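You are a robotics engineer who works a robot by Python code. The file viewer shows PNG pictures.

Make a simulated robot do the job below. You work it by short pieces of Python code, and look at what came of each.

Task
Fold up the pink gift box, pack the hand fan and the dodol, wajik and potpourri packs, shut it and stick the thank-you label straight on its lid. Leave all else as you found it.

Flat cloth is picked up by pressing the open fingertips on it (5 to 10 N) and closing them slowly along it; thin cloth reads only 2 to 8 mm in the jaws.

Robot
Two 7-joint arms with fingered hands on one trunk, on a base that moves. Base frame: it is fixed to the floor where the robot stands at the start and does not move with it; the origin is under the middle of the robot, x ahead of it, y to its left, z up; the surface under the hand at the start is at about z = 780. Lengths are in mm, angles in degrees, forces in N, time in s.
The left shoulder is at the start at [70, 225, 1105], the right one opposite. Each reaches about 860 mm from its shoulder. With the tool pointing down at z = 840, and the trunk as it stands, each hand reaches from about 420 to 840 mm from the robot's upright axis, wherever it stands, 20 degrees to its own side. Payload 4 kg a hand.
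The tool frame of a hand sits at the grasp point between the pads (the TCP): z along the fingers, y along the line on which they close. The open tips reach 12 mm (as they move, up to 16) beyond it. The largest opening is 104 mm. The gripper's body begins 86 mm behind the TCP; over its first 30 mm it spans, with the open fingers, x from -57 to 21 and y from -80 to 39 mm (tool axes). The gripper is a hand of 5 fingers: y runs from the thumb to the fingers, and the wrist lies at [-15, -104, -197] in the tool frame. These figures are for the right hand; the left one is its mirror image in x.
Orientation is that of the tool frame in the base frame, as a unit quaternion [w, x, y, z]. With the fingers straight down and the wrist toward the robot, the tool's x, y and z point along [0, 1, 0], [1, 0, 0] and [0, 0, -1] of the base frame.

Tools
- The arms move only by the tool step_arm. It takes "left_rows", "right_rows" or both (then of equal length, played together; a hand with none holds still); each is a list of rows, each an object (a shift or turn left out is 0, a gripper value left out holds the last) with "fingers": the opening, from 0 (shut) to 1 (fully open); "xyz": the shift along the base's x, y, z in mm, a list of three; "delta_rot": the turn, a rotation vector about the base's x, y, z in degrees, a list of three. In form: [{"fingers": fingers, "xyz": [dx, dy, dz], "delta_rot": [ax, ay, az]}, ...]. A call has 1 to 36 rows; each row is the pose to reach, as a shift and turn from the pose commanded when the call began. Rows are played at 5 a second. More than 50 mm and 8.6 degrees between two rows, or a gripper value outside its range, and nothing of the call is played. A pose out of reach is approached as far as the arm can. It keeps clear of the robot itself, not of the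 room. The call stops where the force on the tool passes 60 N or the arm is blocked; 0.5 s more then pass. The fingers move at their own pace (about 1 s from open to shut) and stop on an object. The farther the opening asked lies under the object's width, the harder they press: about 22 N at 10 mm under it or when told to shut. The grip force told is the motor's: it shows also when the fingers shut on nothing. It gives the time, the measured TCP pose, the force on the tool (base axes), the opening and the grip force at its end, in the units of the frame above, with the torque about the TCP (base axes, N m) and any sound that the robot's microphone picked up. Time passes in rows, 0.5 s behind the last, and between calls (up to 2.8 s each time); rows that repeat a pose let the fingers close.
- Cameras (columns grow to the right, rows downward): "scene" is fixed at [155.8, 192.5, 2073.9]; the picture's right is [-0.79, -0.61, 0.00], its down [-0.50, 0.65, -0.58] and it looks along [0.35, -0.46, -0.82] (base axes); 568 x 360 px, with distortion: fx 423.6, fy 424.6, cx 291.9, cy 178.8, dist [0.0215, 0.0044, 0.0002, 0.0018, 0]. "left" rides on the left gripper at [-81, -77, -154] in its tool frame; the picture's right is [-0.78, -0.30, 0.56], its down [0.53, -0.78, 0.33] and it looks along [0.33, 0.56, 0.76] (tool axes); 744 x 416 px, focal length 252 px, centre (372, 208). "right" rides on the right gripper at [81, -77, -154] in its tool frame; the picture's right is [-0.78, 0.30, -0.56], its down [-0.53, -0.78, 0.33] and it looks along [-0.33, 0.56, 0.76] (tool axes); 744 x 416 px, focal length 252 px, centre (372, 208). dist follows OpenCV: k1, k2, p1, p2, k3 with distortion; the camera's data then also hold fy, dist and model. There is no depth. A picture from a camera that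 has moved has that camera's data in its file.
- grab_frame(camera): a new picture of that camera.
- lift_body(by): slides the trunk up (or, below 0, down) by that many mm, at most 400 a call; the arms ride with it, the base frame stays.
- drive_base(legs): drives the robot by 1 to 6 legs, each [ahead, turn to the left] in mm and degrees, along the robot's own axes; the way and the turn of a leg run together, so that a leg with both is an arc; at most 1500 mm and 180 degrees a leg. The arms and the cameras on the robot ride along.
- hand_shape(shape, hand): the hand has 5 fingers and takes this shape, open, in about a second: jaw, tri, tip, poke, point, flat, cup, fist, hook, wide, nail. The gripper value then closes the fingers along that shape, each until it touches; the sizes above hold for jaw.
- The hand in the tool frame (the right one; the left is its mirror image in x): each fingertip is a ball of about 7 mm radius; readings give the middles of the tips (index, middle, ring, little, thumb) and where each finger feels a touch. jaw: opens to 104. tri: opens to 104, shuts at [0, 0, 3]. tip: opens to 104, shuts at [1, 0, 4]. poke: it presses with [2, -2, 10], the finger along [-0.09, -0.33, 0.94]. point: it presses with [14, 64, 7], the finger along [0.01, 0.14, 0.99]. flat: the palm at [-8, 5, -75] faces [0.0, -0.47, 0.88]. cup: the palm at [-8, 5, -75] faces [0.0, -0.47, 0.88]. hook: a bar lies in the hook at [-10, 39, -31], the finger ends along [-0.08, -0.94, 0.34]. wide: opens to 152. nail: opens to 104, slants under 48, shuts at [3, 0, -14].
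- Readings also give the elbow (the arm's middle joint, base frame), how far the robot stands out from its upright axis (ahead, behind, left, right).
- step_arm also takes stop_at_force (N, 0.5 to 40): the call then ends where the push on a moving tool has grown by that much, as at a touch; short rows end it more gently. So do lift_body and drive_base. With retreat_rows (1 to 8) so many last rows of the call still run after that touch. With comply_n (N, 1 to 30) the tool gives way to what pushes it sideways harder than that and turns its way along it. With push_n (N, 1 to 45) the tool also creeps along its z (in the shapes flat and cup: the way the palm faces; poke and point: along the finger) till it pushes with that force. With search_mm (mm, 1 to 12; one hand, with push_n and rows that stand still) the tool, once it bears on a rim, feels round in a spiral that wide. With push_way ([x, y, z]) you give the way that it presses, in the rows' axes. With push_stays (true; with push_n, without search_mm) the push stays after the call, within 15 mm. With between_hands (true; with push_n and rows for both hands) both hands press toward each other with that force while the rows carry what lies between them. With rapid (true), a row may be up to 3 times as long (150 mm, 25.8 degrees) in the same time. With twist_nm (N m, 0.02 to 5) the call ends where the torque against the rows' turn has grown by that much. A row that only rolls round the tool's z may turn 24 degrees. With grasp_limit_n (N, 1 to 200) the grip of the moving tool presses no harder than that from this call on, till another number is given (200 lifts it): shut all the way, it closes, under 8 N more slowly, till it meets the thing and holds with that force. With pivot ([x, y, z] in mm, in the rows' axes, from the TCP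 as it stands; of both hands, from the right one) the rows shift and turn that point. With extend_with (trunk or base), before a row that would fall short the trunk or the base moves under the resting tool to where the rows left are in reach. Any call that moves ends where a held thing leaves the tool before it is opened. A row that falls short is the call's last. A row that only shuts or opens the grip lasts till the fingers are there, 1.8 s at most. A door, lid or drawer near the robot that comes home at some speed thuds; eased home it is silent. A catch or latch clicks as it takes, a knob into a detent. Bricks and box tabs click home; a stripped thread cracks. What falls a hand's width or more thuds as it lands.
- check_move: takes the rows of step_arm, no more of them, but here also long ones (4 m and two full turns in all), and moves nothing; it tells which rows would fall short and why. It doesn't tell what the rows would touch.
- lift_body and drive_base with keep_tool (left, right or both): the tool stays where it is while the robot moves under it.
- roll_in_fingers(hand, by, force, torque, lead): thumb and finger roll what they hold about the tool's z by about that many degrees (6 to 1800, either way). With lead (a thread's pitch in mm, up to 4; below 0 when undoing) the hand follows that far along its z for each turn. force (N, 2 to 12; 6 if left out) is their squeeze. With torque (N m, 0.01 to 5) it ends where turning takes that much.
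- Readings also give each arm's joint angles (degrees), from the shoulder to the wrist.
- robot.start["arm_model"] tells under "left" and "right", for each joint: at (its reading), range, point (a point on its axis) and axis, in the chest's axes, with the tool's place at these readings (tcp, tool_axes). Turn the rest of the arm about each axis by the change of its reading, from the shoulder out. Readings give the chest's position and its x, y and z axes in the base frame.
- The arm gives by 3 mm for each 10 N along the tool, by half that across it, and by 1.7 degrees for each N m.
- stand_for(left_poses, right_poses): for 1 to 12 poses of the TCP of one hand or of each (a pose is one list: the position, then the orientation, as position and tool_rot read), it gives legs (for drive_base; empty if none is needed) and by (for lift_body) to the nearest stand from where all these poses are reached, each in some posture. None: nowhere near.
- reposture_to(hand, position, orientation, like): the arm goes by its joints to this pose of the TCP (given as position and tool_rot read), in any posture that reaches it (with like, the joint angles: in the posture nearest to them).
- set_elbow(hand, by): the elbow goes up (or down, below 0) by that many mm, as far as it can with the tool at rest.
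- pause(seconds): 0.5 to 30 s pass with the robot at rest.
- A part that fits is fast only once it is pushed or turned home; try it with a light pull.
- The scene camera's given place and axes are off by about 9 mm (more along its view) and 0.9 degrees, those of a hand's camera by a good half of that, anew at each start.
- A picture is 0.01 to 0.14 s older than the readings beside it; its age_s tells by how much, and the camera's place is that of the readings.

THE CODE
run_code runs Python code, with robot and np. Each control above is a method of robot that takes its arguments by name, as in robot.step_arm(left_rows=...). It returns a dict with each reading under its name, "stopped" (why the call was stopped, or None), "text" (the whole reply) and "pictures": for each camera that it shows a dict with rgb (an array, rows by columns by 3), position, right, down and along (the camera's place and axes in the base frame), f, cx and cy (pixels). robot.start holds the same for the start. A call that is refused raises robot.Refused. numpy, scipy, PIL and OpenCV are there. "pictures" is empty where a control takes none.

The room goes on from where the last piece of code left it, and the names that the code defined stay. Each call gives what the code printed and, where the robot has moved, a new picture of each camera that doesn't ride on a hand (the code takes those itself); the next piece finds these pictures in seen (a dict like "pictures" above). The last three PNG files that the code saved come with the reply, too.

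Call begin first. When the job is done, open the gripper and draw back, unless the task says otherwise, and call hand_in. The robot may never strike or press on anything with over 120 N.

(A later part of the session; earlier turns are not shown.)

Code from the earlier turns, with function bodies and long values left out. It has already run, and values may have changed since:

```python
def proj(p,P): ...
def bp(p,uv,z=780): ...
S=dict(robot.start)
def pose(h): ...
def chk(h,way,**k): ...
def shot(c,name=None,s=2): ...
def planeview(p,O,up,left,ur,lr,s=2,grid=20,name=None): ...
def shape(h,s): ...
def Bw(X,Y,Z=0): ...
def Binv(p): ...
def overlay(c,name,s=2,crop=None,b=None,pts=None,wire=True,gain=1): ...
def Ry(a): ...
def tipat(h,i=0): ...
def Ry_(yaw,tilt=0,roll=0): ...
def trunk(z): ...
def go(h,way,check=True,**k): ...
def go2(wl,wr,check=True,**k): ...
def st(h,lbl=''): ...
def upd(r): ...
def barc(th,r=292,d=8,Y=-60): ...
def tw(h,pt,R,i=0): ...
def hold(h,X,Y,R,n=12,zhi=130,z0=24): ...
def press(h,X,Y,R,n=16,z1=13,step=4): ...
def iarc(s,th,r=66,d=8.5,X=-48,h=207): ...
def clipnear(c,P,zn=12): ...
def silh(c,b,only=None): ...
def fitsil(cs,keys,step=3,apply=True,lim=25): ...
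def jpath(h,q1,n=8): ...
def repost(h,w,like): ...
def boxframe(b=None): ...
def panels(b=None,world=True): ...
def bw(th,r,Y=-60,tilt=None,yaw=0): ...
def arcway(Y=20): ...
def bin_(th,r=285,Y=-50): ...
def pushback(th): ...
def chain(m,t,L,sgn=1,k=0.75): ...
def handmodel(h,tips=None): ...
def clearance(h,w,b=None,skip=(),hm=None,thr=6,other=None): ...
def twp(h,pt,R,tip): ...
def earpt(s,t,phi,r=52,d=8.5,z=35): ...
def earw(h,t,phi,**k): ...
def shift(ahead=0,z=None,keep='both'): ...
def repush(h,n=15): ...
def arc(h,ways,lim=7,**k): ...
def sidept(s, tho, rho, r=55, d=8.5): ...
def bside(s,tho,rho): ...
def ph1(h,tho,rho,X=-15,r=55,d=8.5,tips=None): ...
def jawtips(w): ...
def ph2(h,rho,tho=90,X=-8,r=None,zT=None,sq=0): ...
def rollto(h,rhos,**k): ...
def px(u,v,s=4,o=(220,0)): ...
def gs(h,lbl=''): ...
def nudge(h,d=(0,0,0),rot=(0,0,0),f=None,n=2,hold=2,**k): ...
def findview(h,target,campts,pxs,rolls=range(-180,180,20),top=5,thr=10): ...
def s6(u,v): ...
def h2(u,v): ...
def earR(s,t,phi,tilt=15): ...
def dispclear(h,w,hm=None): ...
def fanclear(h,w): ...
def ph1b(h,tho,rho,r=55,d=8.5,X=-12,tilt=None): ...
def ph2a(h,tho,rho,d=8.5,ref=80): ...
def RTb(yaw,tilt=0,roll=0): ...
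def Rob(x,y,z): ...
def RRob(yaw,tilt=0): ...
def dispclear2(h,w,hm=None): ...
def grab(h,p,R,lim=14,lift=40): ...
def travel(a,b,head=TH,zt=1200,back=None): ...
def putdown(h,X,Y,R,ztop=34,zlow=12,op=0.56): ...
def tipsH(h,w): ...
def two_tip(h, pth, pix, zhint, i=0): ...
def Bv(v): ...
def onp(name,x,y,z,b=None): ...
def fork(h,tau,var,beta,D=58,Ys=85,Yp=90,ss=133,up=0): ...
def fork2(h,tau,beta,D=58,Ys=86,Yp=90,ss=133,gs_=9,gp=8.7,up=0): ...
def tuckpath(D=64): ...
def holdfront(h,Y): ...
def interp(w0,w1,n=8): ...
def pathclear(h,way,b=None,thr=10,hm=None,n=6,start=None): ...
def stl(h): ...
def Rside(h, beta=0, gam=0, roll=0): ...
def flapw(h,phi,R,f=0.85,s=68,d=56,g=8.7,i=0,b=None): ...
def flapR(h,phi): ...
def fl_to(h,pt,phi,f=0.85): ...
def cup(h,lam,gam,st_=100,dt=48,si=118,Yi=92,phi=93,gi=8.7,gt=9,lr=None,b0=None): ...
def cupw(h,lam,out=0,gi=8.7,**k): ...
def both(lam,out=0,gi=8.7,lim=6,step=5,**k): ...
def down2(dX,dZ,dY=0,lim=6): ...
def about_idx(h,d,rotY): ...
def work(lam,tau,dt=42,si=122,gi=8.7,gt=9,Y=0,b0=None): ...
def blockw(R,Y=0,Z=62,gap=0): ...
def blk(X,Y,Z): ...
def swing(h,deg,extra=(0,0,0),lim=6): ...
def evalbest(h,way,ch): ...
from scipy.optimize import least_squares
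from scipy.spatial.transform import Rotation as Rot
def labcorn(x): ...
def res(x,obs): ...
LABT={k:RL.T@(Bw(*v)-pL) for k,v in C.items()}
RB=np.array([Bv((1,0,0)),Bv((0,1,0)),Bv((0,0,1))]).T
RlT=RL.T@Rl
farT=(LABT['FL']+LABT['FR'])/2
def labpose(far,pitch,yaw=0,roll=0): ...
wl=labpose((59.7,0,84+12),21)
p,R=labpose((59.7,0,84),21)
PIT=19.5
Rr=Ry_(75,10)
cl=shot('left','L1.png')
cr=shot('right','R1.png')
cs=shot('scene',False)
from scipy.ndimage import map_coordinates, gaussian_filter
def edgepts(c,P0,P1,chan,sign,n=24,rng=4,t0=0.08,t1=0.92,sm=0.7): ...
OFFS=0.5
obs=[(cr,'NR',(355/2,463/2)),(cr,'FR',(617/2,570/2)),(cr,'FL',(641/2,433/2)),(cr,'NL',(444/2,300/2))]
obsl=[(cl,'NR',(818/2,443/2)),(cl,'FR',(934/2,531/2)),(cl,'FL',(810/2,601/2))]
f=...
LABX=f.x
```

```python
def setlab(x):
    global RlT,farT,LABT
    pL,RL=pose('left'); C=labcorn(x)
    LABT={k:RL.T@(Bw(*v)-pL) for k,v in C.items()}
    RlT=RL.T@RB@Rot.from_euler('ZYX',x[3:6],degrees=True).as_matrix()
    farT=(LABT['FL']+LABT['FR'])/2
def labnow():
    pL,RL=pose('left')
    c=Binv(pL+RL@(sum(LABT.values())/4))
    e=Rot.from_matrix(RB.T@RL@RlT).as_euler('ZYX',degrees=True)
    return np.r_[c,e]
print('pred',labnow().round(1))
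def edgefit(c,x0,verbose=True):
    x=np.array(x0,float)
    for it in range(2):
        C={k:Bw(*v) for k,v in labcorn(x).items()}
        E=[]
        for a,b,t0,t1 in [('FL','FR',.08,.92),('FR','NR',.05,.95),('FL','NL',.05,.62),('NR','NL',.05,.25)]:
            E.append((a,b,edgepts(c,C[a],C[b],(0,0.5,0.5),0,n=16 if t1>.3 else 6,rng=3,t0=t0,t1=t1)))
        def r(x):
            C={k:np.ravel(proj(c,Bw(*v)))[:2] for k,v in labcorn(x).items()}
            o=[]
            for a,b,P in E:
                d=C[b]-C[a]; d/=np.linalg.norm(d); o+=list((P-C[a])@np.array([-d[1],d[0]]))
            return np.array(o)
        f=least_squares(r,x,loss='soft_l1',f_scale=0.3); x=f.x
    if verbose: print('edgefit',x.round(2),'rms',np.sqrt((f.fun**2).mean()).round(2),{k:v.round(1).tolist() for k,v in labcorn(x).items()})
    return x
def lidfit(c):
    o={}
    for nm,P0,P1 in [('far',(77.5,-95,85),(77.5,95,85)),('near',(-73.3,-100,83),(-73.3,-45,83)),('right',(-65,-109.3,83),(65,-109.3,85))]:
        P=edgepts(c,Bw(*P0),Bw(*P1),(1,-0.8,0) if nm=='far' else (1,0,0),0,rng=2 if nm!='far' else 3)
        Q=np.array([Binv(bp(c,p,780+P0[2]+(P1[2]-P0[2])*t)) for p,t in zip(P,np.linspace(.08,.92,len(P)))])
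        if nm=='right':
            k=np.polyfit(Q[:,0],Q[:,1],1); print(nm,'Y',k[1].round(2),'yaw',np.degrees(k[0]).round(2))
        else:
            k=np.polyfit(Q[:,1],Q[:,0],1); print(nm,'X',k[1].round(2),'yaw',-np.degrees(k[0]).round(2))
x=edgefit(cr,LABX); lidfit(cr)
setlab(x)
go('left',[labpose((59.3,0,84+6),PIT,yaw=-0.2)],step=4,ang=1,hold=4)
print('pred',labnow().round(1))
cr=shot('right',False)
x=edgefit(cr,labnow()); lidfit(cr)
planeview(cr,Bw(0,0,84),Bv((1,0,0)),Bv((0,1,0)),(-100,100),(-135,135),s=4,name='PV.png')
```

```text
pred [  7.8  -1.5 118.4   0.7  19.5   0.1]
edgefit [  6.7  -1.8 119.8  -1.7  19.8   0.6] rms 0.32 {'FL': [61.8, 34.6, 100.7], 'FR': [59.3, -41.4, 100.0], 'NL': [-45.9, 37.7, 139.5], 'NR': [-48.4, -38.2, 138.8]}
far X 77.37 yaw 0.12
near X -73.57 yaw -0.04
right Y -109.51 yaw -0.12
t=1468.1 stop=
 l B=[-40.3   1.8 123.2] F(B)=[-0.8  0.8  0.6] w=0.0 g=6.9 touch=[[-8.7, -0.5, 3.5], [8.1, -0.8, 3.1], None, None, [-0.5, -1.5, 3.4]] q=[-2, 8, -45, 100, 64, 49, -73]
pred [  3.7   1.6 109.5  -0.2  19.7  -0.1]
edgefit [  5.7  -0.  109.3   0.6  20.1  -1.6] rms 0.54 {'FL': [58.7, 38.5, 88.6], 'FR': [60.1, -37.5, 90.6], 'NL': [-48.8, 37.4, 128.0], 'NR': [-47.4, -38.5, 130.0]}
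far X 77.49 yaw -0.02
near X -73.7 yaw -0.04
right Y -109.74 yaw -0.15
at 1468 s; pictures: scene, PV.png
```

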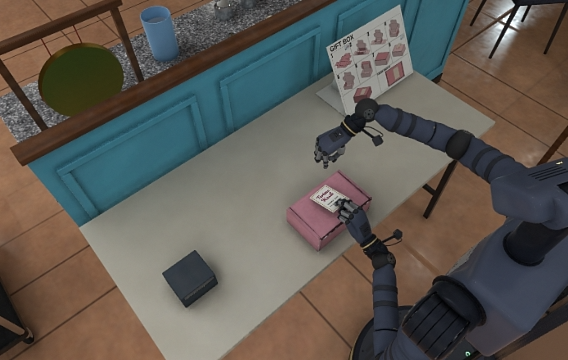

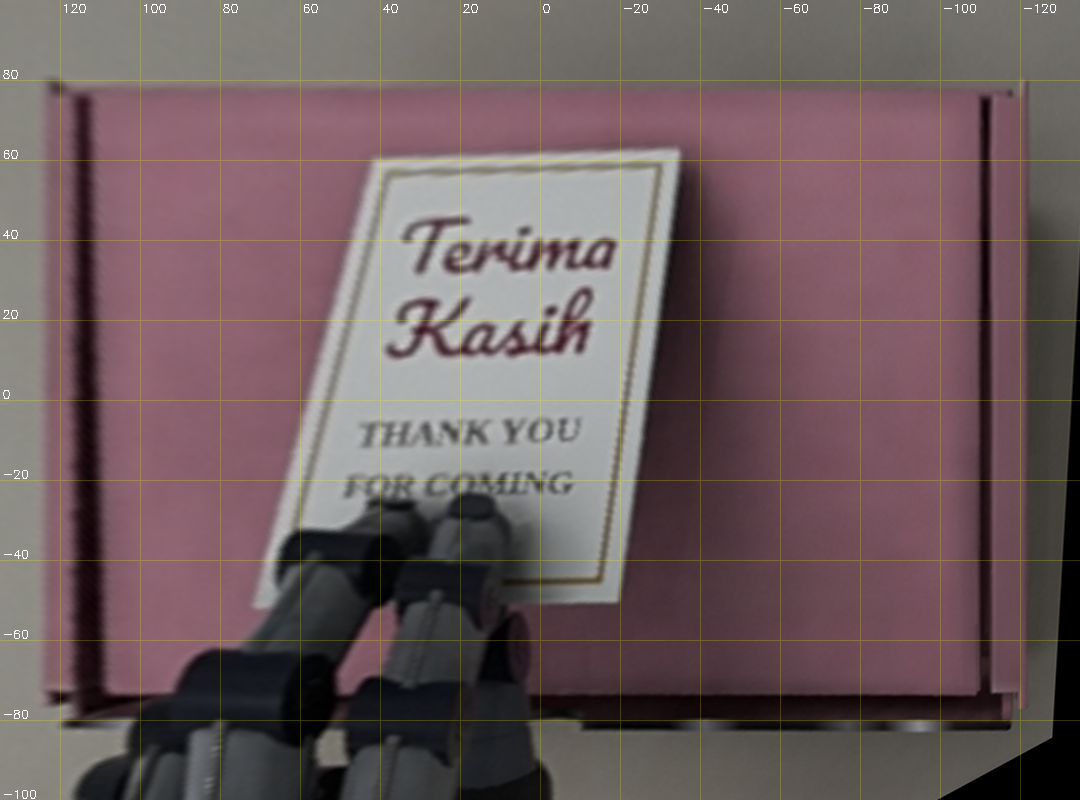

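```python
for i in range(3):
    upd(robot.pause(seconds=0.5))
    cr=shot('right',False)
    x=edgefit(cr,x); print('  pred',labnow().round(1), S.get('left_touch'))
cl=shot('left','L1.png')
planeview(cr,Bw(0,0,84),Bv((1,0,0)),Bv((0,1,0)),(-100,100),(-135,135),s=4,name='PV.png')
```

```text
edgefit [  5.6  -0.1 109.4   0.6  20.2  -1.6] rms 0.39 {'FL': [58.6, 38.4, 88.6], 'FR': [60.1, -37.5, 90.7], 'NL': [-48.8, 37.4, 128.1], 'NR': [-47.4, -38.6, 130.1]}
  pred [  3.6   1.6 109.5  -0.2  19.7  -0.1] [[-8.5, 0.5, 2.9], [8.5, -0.9, 2.7], None, None, [-1.2, -0.7, 2.8]]
edgefit [  5.8   1.1 109.1   1.9  20.   -0.6] rms 0.09 {'FL': [58.3, 40.8, 89.2], 'FR': [61.0, -35.2, 89.9], 'NL': [-49.3, 37.3, 128.4], 'NR': [-46.6, -38.6, 129.1]}
  pred [  3.7   1.6 109.5  -0.2  19.7  -0.1] [[-8.9, -0.1, 3.4], [7.8, -0.9, 2.8], None, None, [0.1, -1.1, 2.9]]
edgefit [  5.9   1.2 109.1   1.9  20.   -0.4] rms 0.1 {'FL': [58.3, 41.0, 89.3], 'FR': [61.1, -35.0, 89.7], 'NL': [-49.2, 37.3, 128.5], 'NR': [-46.5, -38.6, 128.9]}
  pred [  3.7   1.6 109.5  -0.2  19.7  -0.1] [[-9.0, -0.1, 3.1], [8.0, -1.0, 2.7], None, None, [0.4, -1.2, 3.6]]
at 1470 s; pictures: scene, L1.png, PV.png
```

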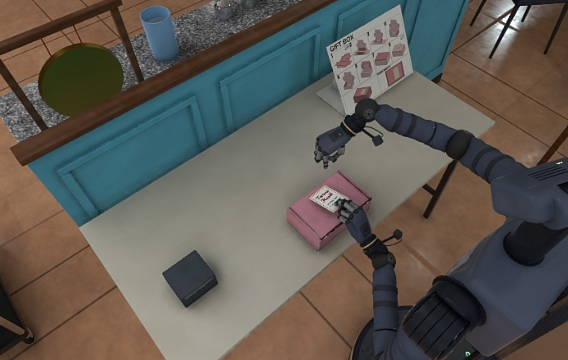

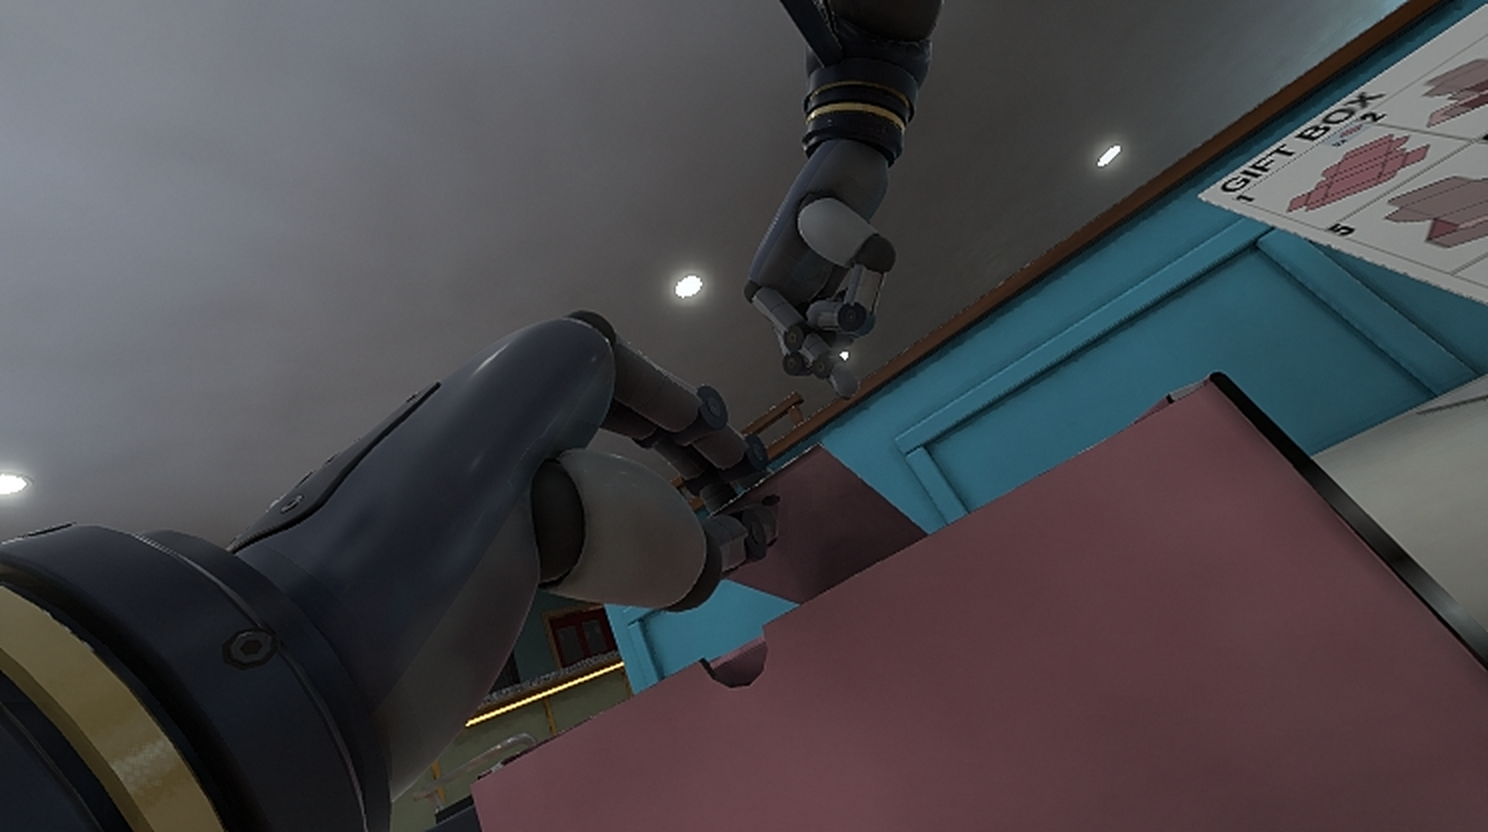

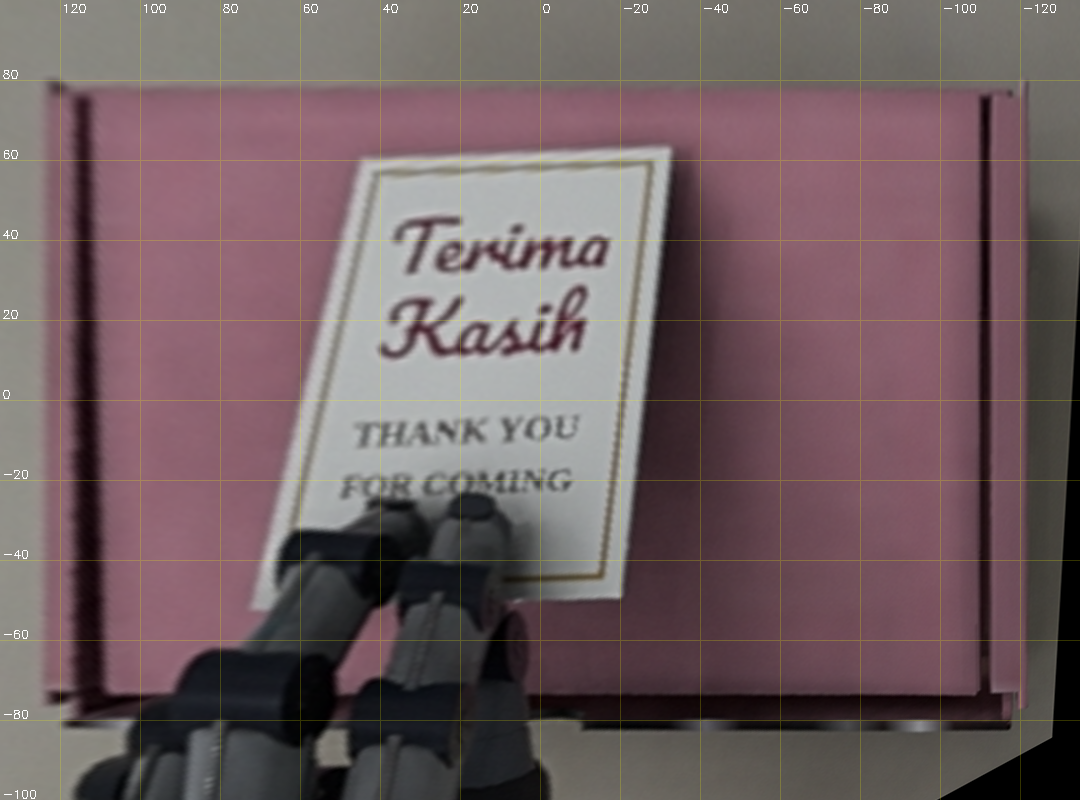

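```python
nudge('left',d=(-0.5,0.3,-2),rot=(0,0,-1.0),n=3,hold=3)
cr=shot('right',False); x=edgefit(cr,x+np.array([0,-1,-2,-1,0,0]))
nudge('left',d=(0,0,-4.5),n=3,hold=3)
cr=shot('right',False); x=edgefit(cr,x+np.array([0,0,-4,0,0,0]))
for i in range(3):
    upd(robot.pause(seconds=0.5))
    cr=shot('right',False)
    x=edgefit(cr,x)
planeview(cr,Bw(0,0,84),Bv((1,0,0)),Bv((0,1,0)),(-100,100),(-135,135),s=4,name='PV.png')
```

```text
[-41.7   0.6 121.4] w 0.0 g 6.9 F [-0.4 -0.4  0.4] M [-0.  0.  0.] []
edgefit [  4.4   0.6 106.4   0.8  19.9  -0.2] rms 0.08 {'FL': [57.6, 39.3, 86.8], 'FR': [58.7, -36.7, 87.0], 'NL': [-50.0, 37.8, 125.7], 'NR': [-48.9, -38.2, 126.0]}
 [-41.3   1.6 116.9] w 0.0 g 7.4 F [ 0.4 -0.   0.7] M [ 0. -0.  0.] []
edgefit [  4.7   0.2 104.2  -0.   17.8   1. ] rms 0.08 {'FL': [59.5, 38.2, 87.4], 'FR': [59.0, -37.8, 86.1], 'NL': [-49.6, 38.3, 122.3], 'NR': [-50.0, -37.7, 121.1]}
edgefit [  4.8   0.2 104.2  -0.   17.8   1. ] rms 0.08 {'FL': [59.5, 38.2, 87.3], 'FR': [59.1, -37.8, 86.1], 'NL': [-49.5, 38.3, 122.4], 'NR': [-49.9, -37.7, 121.2]}
edgefit [  4.8   0.2 104.2  -0.   17.8   0.9] rms 0.07 {'FL': [59.5, 38.2, 87.4], 'FR': [59.1, -37.8, 86.2], 'NL': [-49.6, 38.2, 122.3], 'NR': [-50.0, -37.8, 121.1]}
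edgefit [  4.7   0.2 104.3  -0.   17.8   0.9] rms 0.07 {'FL': [59.4, 38.2, 87.4], 'FR': [59.1, -37.8, 86.2], 'NL': [-49.6, 38.2, 122.4], 'NR': [-50.0, -37.8, 121.2]}
at 1474 s; pictures: scene, PV.png
```

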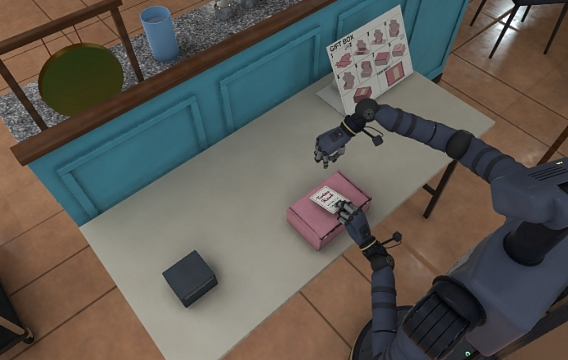

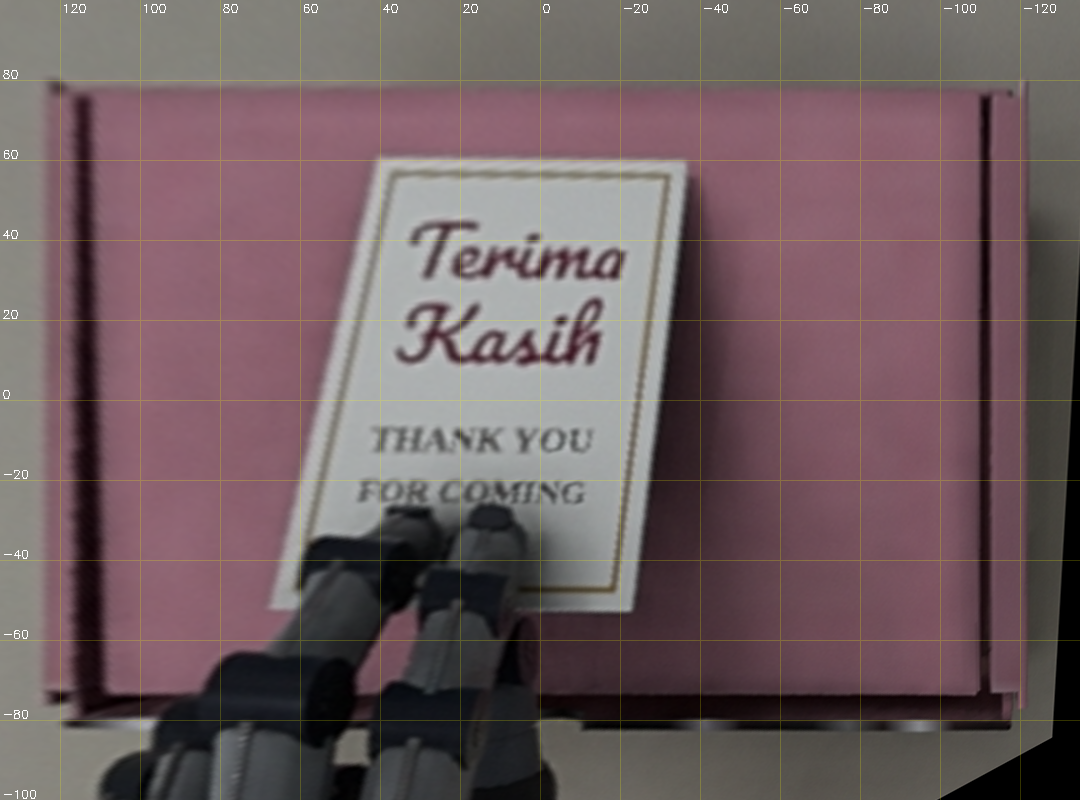

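```python
pr,Rr_=pose('right'); offR=tipat('right',0)-pr
print(clearance('right',(Bw(54.5,0,95)-offR,Rr_),thr=30,other=('left',pose('left'),handmodel('left'))))
go('right',[(Bw(56,0,140)-offR,Rr_),(Bw(54.5,0,108)-offR,Rr_)],step=12,hold=3)
print(Binv(tipat('right',0)).round(1))
cr=shot('right','R1.png')
x=edgefit(cr,x)
```

```text
idxT/lid:2 idxT/B:16 idx/lid:18 idx/B:26 thb/lid:28 thbT/lid:28
t=1476.0 stop=
 r B=[ 57.   -2.4 110.8] F(B)=[ 1.3 -0.5  0.3] w=0.0 g=0.0 touch=None q=[59, 17, -57, 72, 82, -61, -38]
[ 54.8  -0.8 108.4]
edgefit [  4.2   0.8 103.8  -0.1  17.7   0.9] rms 0.53 {'FL': [59.0, 38.7, 87.0], 'FR': [58.5, -37.3, 85.9], 'NL': [-50.1, 38.8, 121.8], 'NR': [-50.6, -37.2, 120.7]}
at 1476 s; pictures: scene, R1.png
```

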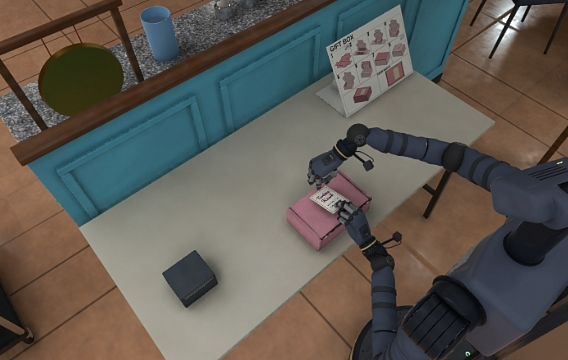

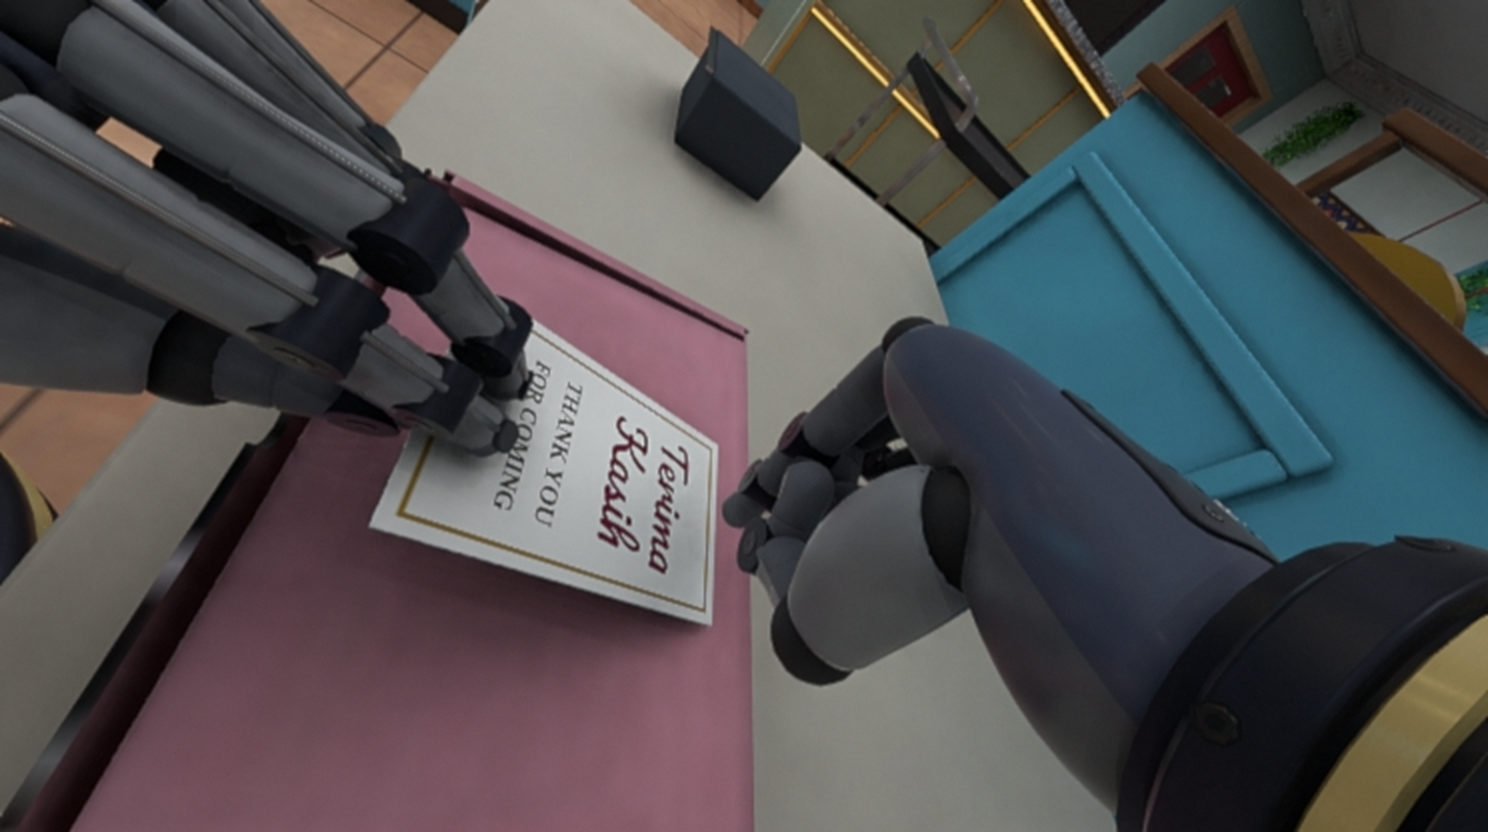

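```python
nudge('right',d=(-3,0.5,-8),n=4,hold=3)
print(Binv(tipat('right',0)).round(1))
nudge('right',d=(0,0,-9),n=12,hold=0,stop_at_force=1.8)
print(S.get('stopped'),Binv(tipat('right',0)).round(1),S.get('right_touch'))
r=robot.pause(seconds=0.7); upd(r); print(r['text'][:700])
cr=shot('right','R1.png')
x=edgefit(cr,x)
```

```text
[ 53.5  -1.7 103.1] w 0.0 g 0.1 F [-0.1 -0.   0.8] M [0. 0. 0.] []
[ 51.3  -0.2 100.7]
t=1479.6 stop=stopped in row 8 (right hand): the force on the tool changed by as much as was asked; the commanded pose now l
 r B=[53.3 -1.  98.7] F(B)=[-0.4 -0.8 -0.2] w=0.0 g=0.1 touch=[[5.0, 3.9, 10.8], None, None, None, None] q=[58, 17, -57, 72, 81, -60, -38]
 [53.3 -1.  98.7] w 0.0 g 0.1 F [-0.4 -0.8 -0.2] M [ 0. -0.  0.] []
stopped in row 8 (right hand): the force on the tool changed by as much as was asked; the commanded pose now lies on the row's line, as far along as the tool got [51.2 -0.2 95.5] [[5.0, 3.9, 10.8], None, None, None, None]
t: 1480.3
left_position: [476.7, -482.6, 896.9]
left_tool_rot: [0.477, 0.61, 0.486, 0.406]
left_wrist_force: [0.4, -0.2, -1.2]
left_mean force: [0.07, -0.04, -0.12]
left_moment: [-0.02, 0.01, -0.01]
left_grip_width: 0.0
left_gripper_force: 7.2
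left_shape: tri
left_fingertips: [[-8.7, 4.1, 4.2], [8.7, 3.6, 4.2], [24.9, -4.5, -65.7], [37.2, -6.1, -70.6], [0.2, -6.9, 2.6]]
left_touch: [[-9.5, -1.1, 2.9], [8.4, -1.6, 2.8], -, -, [-0.2, -0.8, 3.7]]
left_joint angles: [-1.4, 9.4, -45.1, 99.5, 63.9, 48.9, -71.3]
left_elbow: [100.6, -162.7, 849.1]
right_position: [569.2, -502.9, 878.7]
right_tool_rot: [0.02, 0.221, 0.971, 0.083]
right_wrist_force: [-0.8, -0.9, 0.2]
right_mean force: [0.1, -0.09, 0.5
edgefit [  3.2   1.2 103.2   0.1  17.9   0.2] rms 0.54 {'FL': [57.7, 39.3, 85.8], 'FR': [57.7, -36.7, 85.5], 'NL': [-51.2, 39.2, 121.0], 'NR': [-51.2, -36.8, 120.7]}
at 1480 s; pictures: scene, R1.png
```

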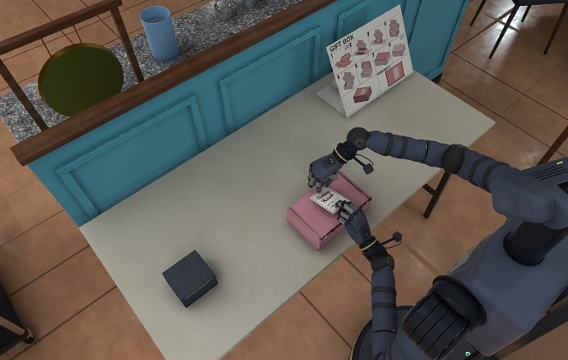

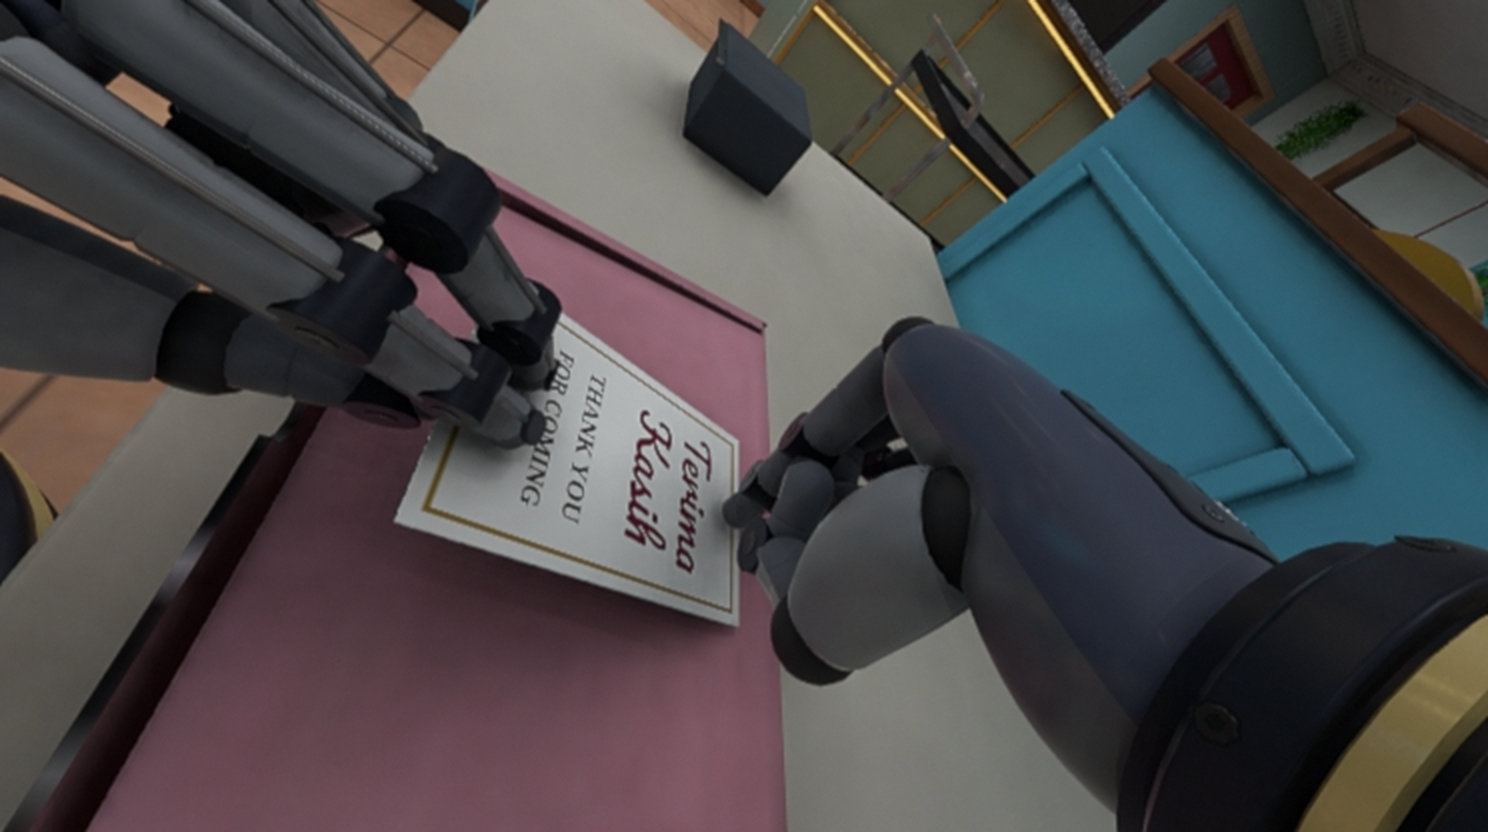

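```python
def mf(h,s=0.8):
    r=robot.pause(seconds=s); upd(r); return np.round(RB.T@np.array(r[h+'_mean force']),2)
for i in range(4):
    nudge('right',d=(0,0,-0.7),n=1,hold=2)
    F=mf('right'); print(F,Binv(tipat('right',0)).round(1))
    if F[2]>1.8: break
nudge('left',d=(0,0,3.5),f=0.1,n=3,hold=4)
print(mf('right'),S.get('left_touch'),[Binv(tipat('left',i)).round(1) for i in range(5)])
cr=shot('right','R1.png'); cl=shot('left','L1.png')
x=edgefit(cr,x)
```

```text
[53.4 -1.  98.7] w 0.0 g 0.0 F [ 0.7 -0.6 -0.2] M [-0. -0.  0.] []
[-0.5  0.2  0.1] [51.9  0.6 96.7]
 [53.6 -0.9 98.5] w 0.0 g 0.0 F [-0.3 -0.1  1.8] M [ 0.   0.  -0.1] []
[0.3 0.  2.3] [51.7  0.2 95.7]
 [-41.    1.3 120.5] w 7.5 g 0.0 F [-0.9 -0.3 -0.3] M [0. 0. 0.] []
[ 0.5 -0.1  2.6] None [array([-34.4,  -7.5, 129.2]), array([-35.2,   8.7, 128.5]), array([-105.8,   26.7,  131. ]), array([-110.7,   39.1,  130.9]), array([-40.6,   2.2, 107.6])]
edgefit [  3.    1.4 102.7  -0.1  17.6   0.4] rms 0.55 {'FL': [57.7, 39.2, 85.7], 'FR': [57.4, -36.8, 85.2], 'NL': [-51.4, 39.5, 120.3], 'NR': [-51.7, -36.5, 119.8]}
at 1486 s; pictures: scene, R1.png, L1.png
```

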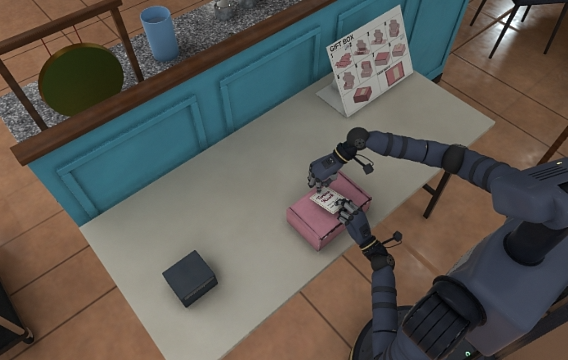

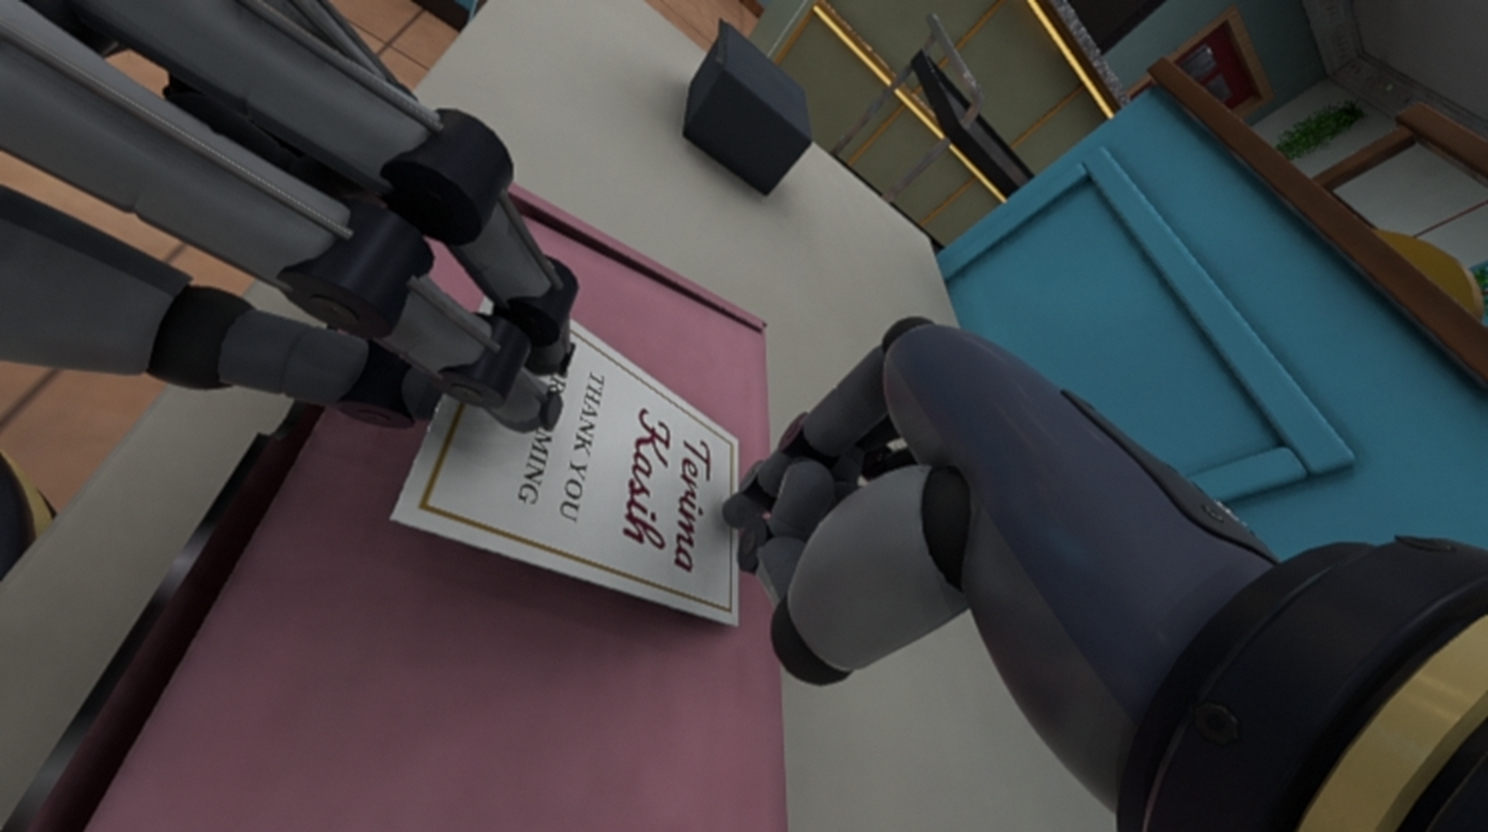

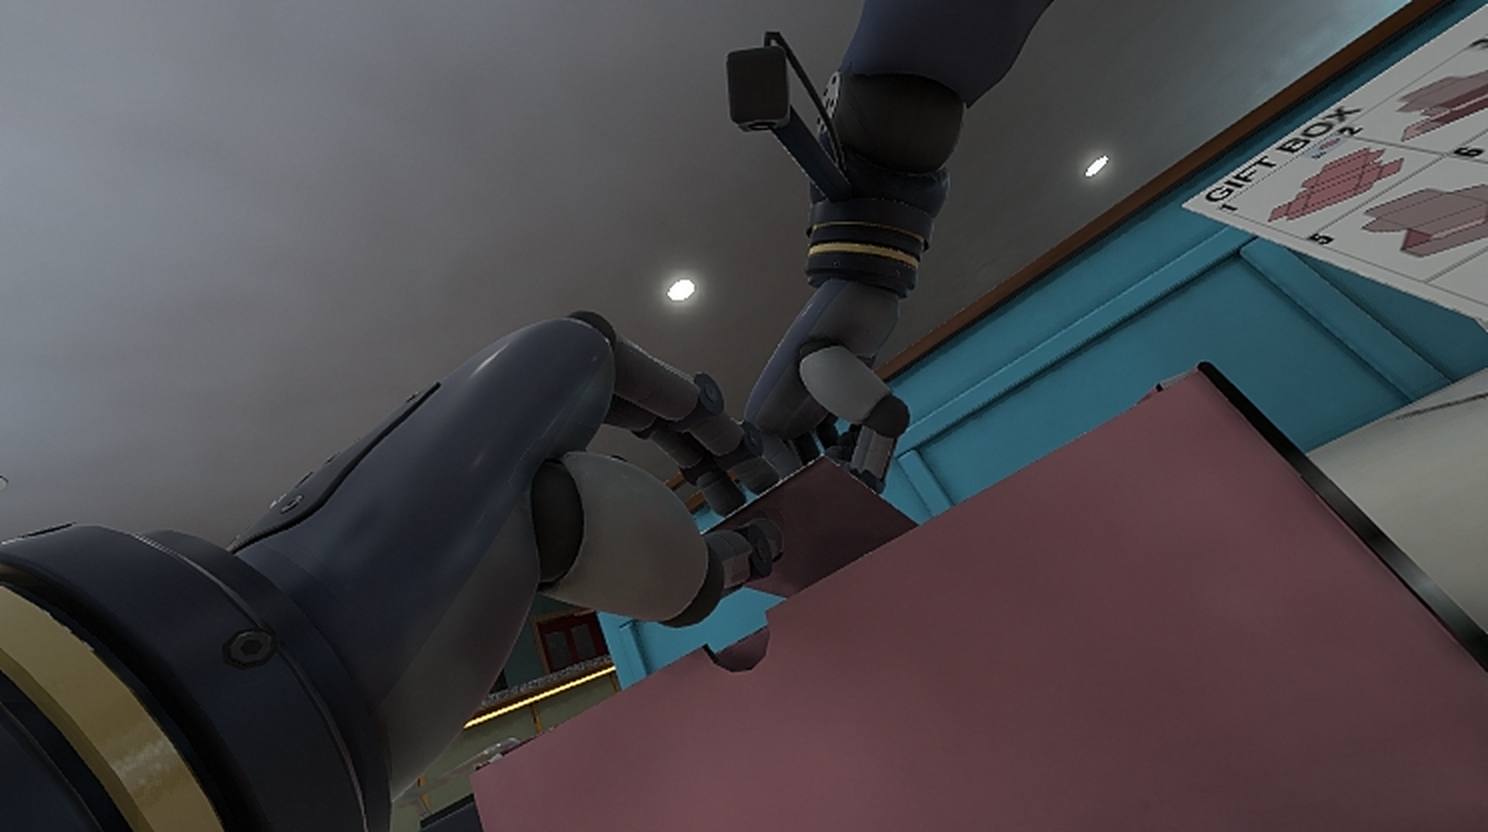

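```python
nudge('left',d=(-12,0,0),n=8,hold=2)
cr=shot('right',False); x=edgefit(cr,x)
nudge('left',d=(-8,0,0),n=8,hold=2)
cr=shot('right','R0.png')
nudge('left',d=(-20,0,1),n=12,hold=2)
print(mf('right'))
cr=shot('right','R1.png')
planeview(cr,Bw(0,0,84),Bv((1,0,0)),Bv((0,1,0)),(-100,100),(-135,135),s=4,name='PV.png')
```

```text
[-51.9   1.5 121.1] w 7.5 g 0.0 F [ 0.1 -0.2 -0.6] M [-0.  0. -0.] []
edgefit [  3.4   1.6 102.7  -0.2  16.4   0.3] rms 0.56 {'FL': [58.6, 39.3, 86.7], 'FR': [58.1, -36.7, 86.4], 'NL': [-51.3, 39.8, 119.1], 'NR': [-51.7, -36.2, 118.7]}
 [-61.6   1.9 120.7] w 7.5 g 0.0 F [0.3 0.2 0.3] M [ 0. -0.  0.] []
 [-80.6   2.  122. ] w 11.1 g 0.1 F [ 0.  -0.1 -0.3] M [ 0. -0. -0.] []
[-0.1 -0.  -0.1]
at 1494 s; pictures: scene, R0.png, R1.png, PV.png
```

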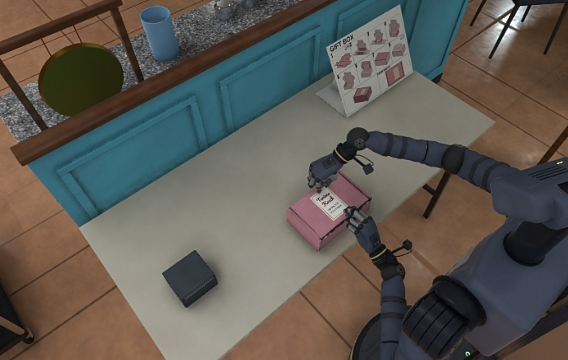

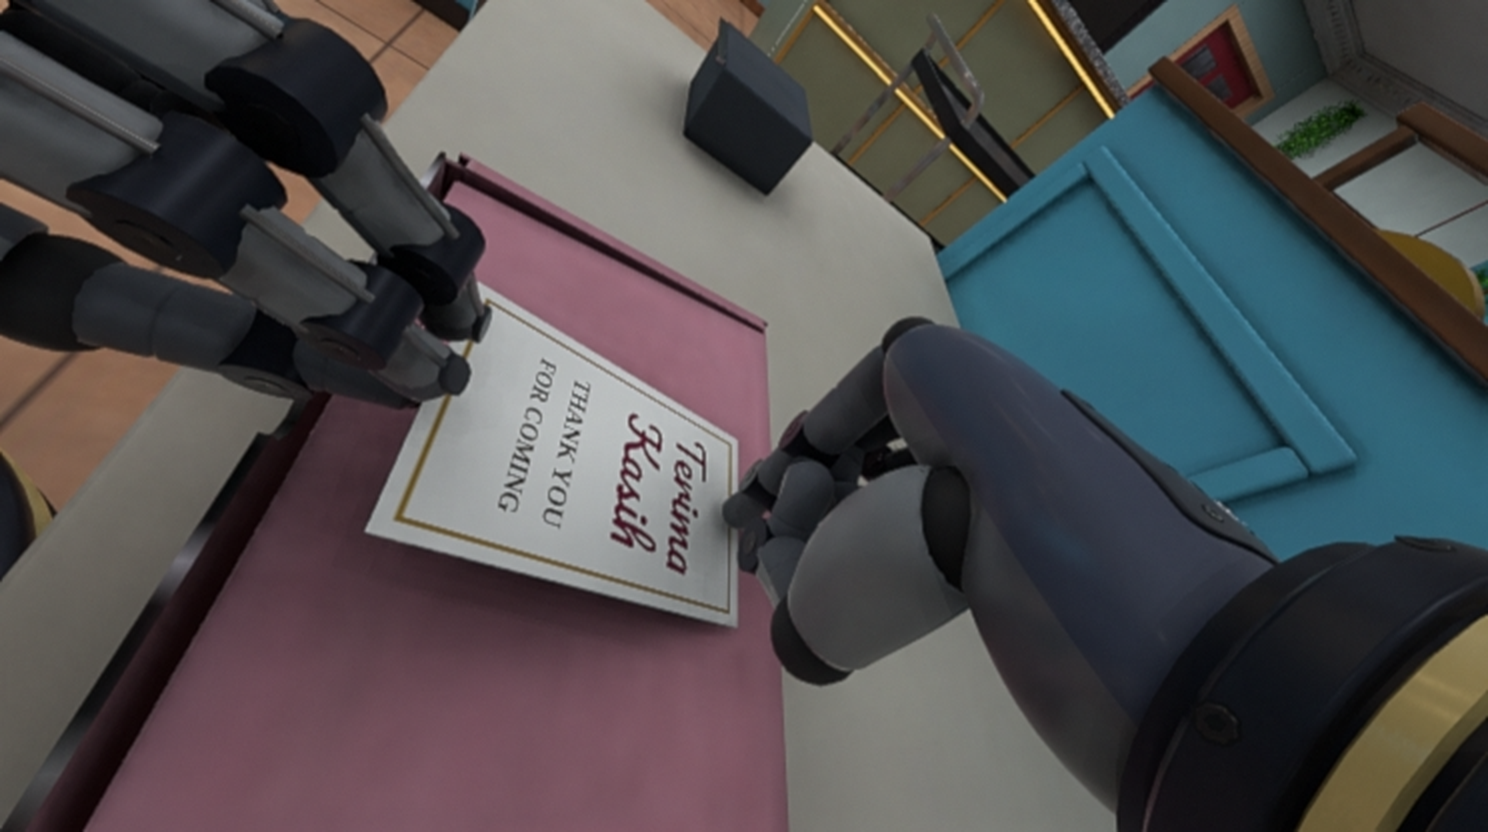

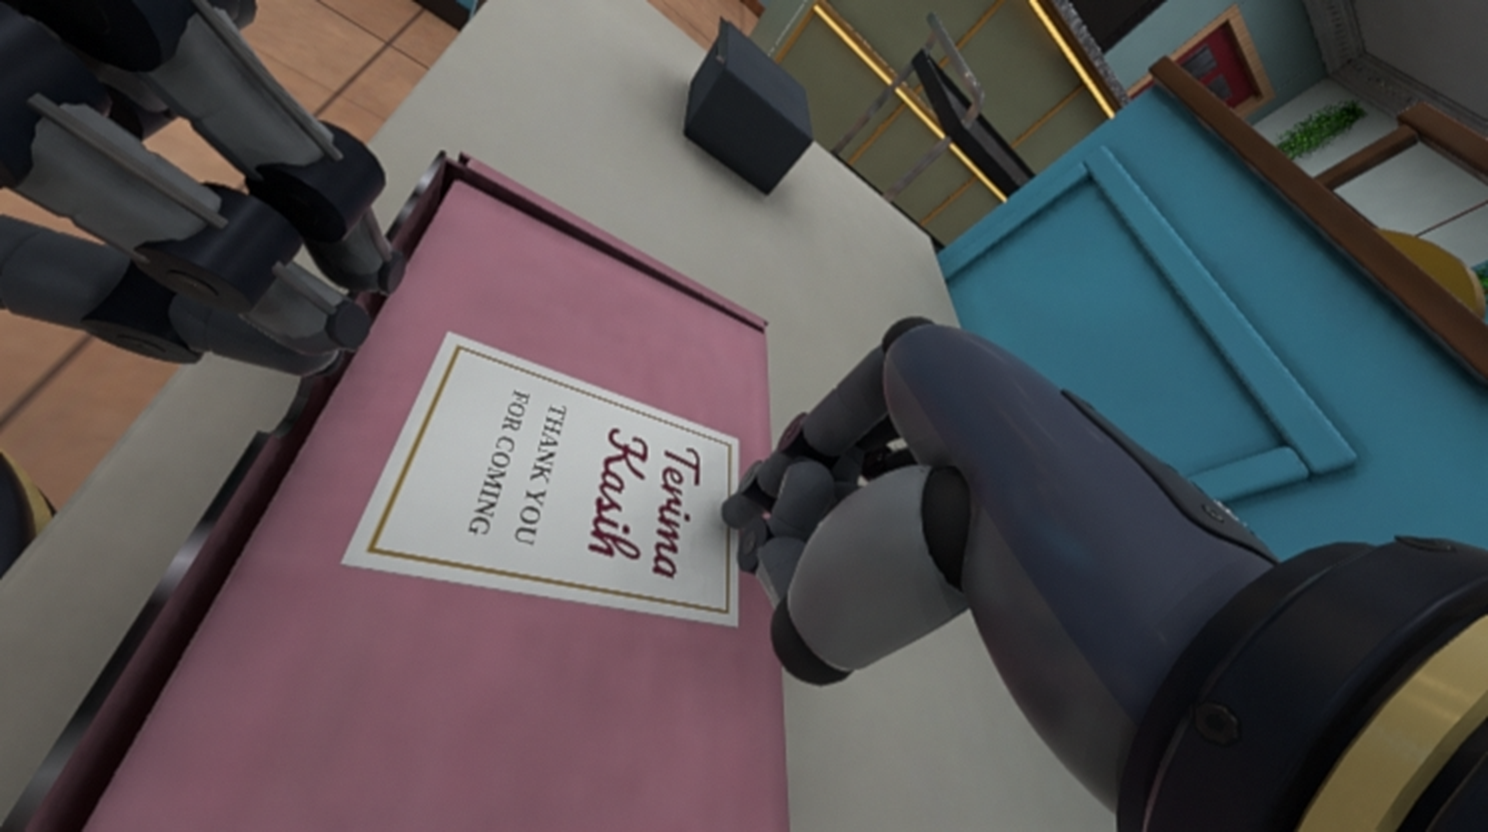

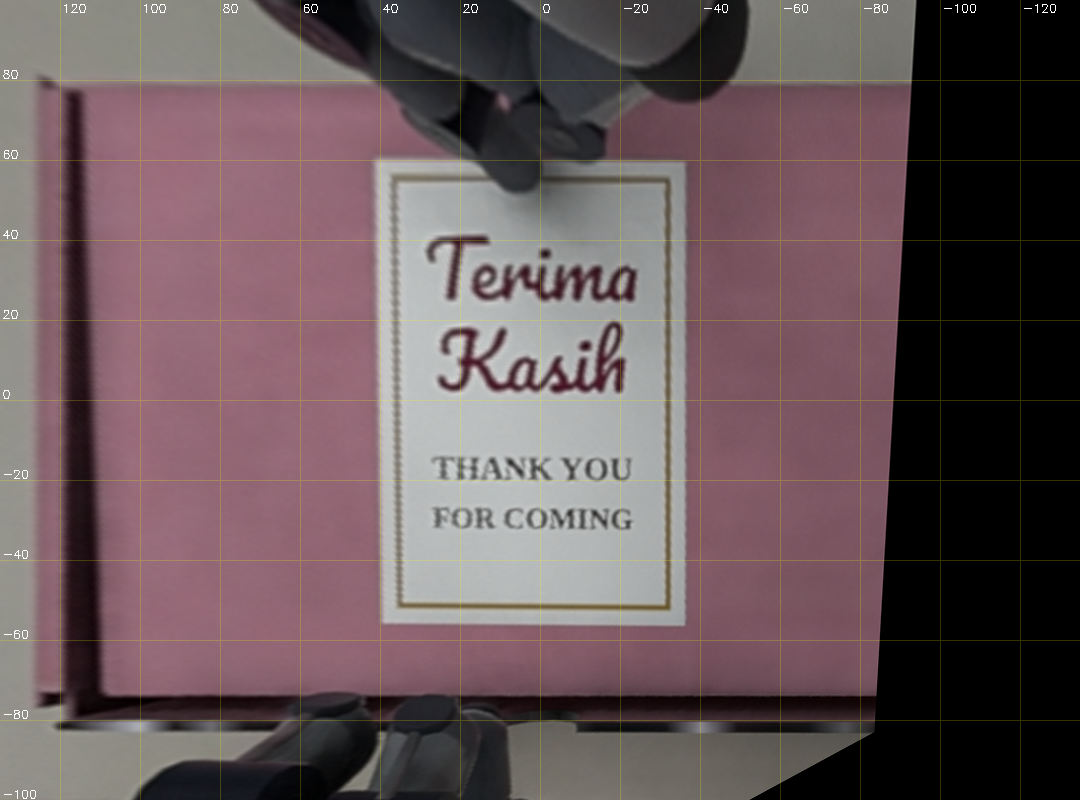

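```python
pL,RL=pose('left')
go('left',[(pL+Bv((-50,10,15)),RL),(pL+Bv((-90,70,70)),RL)],step=20,hold=1)
def dab(X,Y,F=6.0,zup=102,R=None,dwell=1.0):
    R=Rr_ if R is None else R
    pr,Rn=pose('right'); offt=Rn.T@(tipat('right',0)-pr); off=R@offt
    t=Binv(tipat('right',0))
    way=[(Bw(t[0],t[1],max(t[2],zup))-Rn@offt,Rn),(Bw(X,Y,zup)-off,R),(Bw(X,Y,95.5)-off,R)]
    go('right',way,step=12,hold=2,quiet=True)
    r=robot.step_arm(right_rows=[{'xyz':[0,0,-1.0*(i+1)]} for i in range(12)],stop_at_force=F); upd(r)
    st=r['stopped']; snd=[l for l in r['text'].split('\n') if 'sound' in l.lower()]
    Fm=mf('right',dwell)
    print((X,Y),'tip',Binv(tipat('right',0)).round(1),'F',Fm,'stopped' if st else 'NO STOP',snd)
    return Fm
dab(48,0,5)
dab(2,0,5)
cr=shot('right','R1.png')
```

```text
t=1495.9 stop=
 l B=[-171.2   72.4  192.3] F(B)=[ 0.1  0.6 -0.5] w=11.1 g=0.1 touch=None q=[-24, 24, -44, 132, 64, 49, -81]
(48, 0) tip [48.7  0.8 93. ] F [ 0.2 -0.3  1.7] stopped []
(2, 0) tip [ 2.4  0.8 91.8] F [-0.4  0.2  0.8] stopped []
at 1505 s; pictures: scene, R1.png
```

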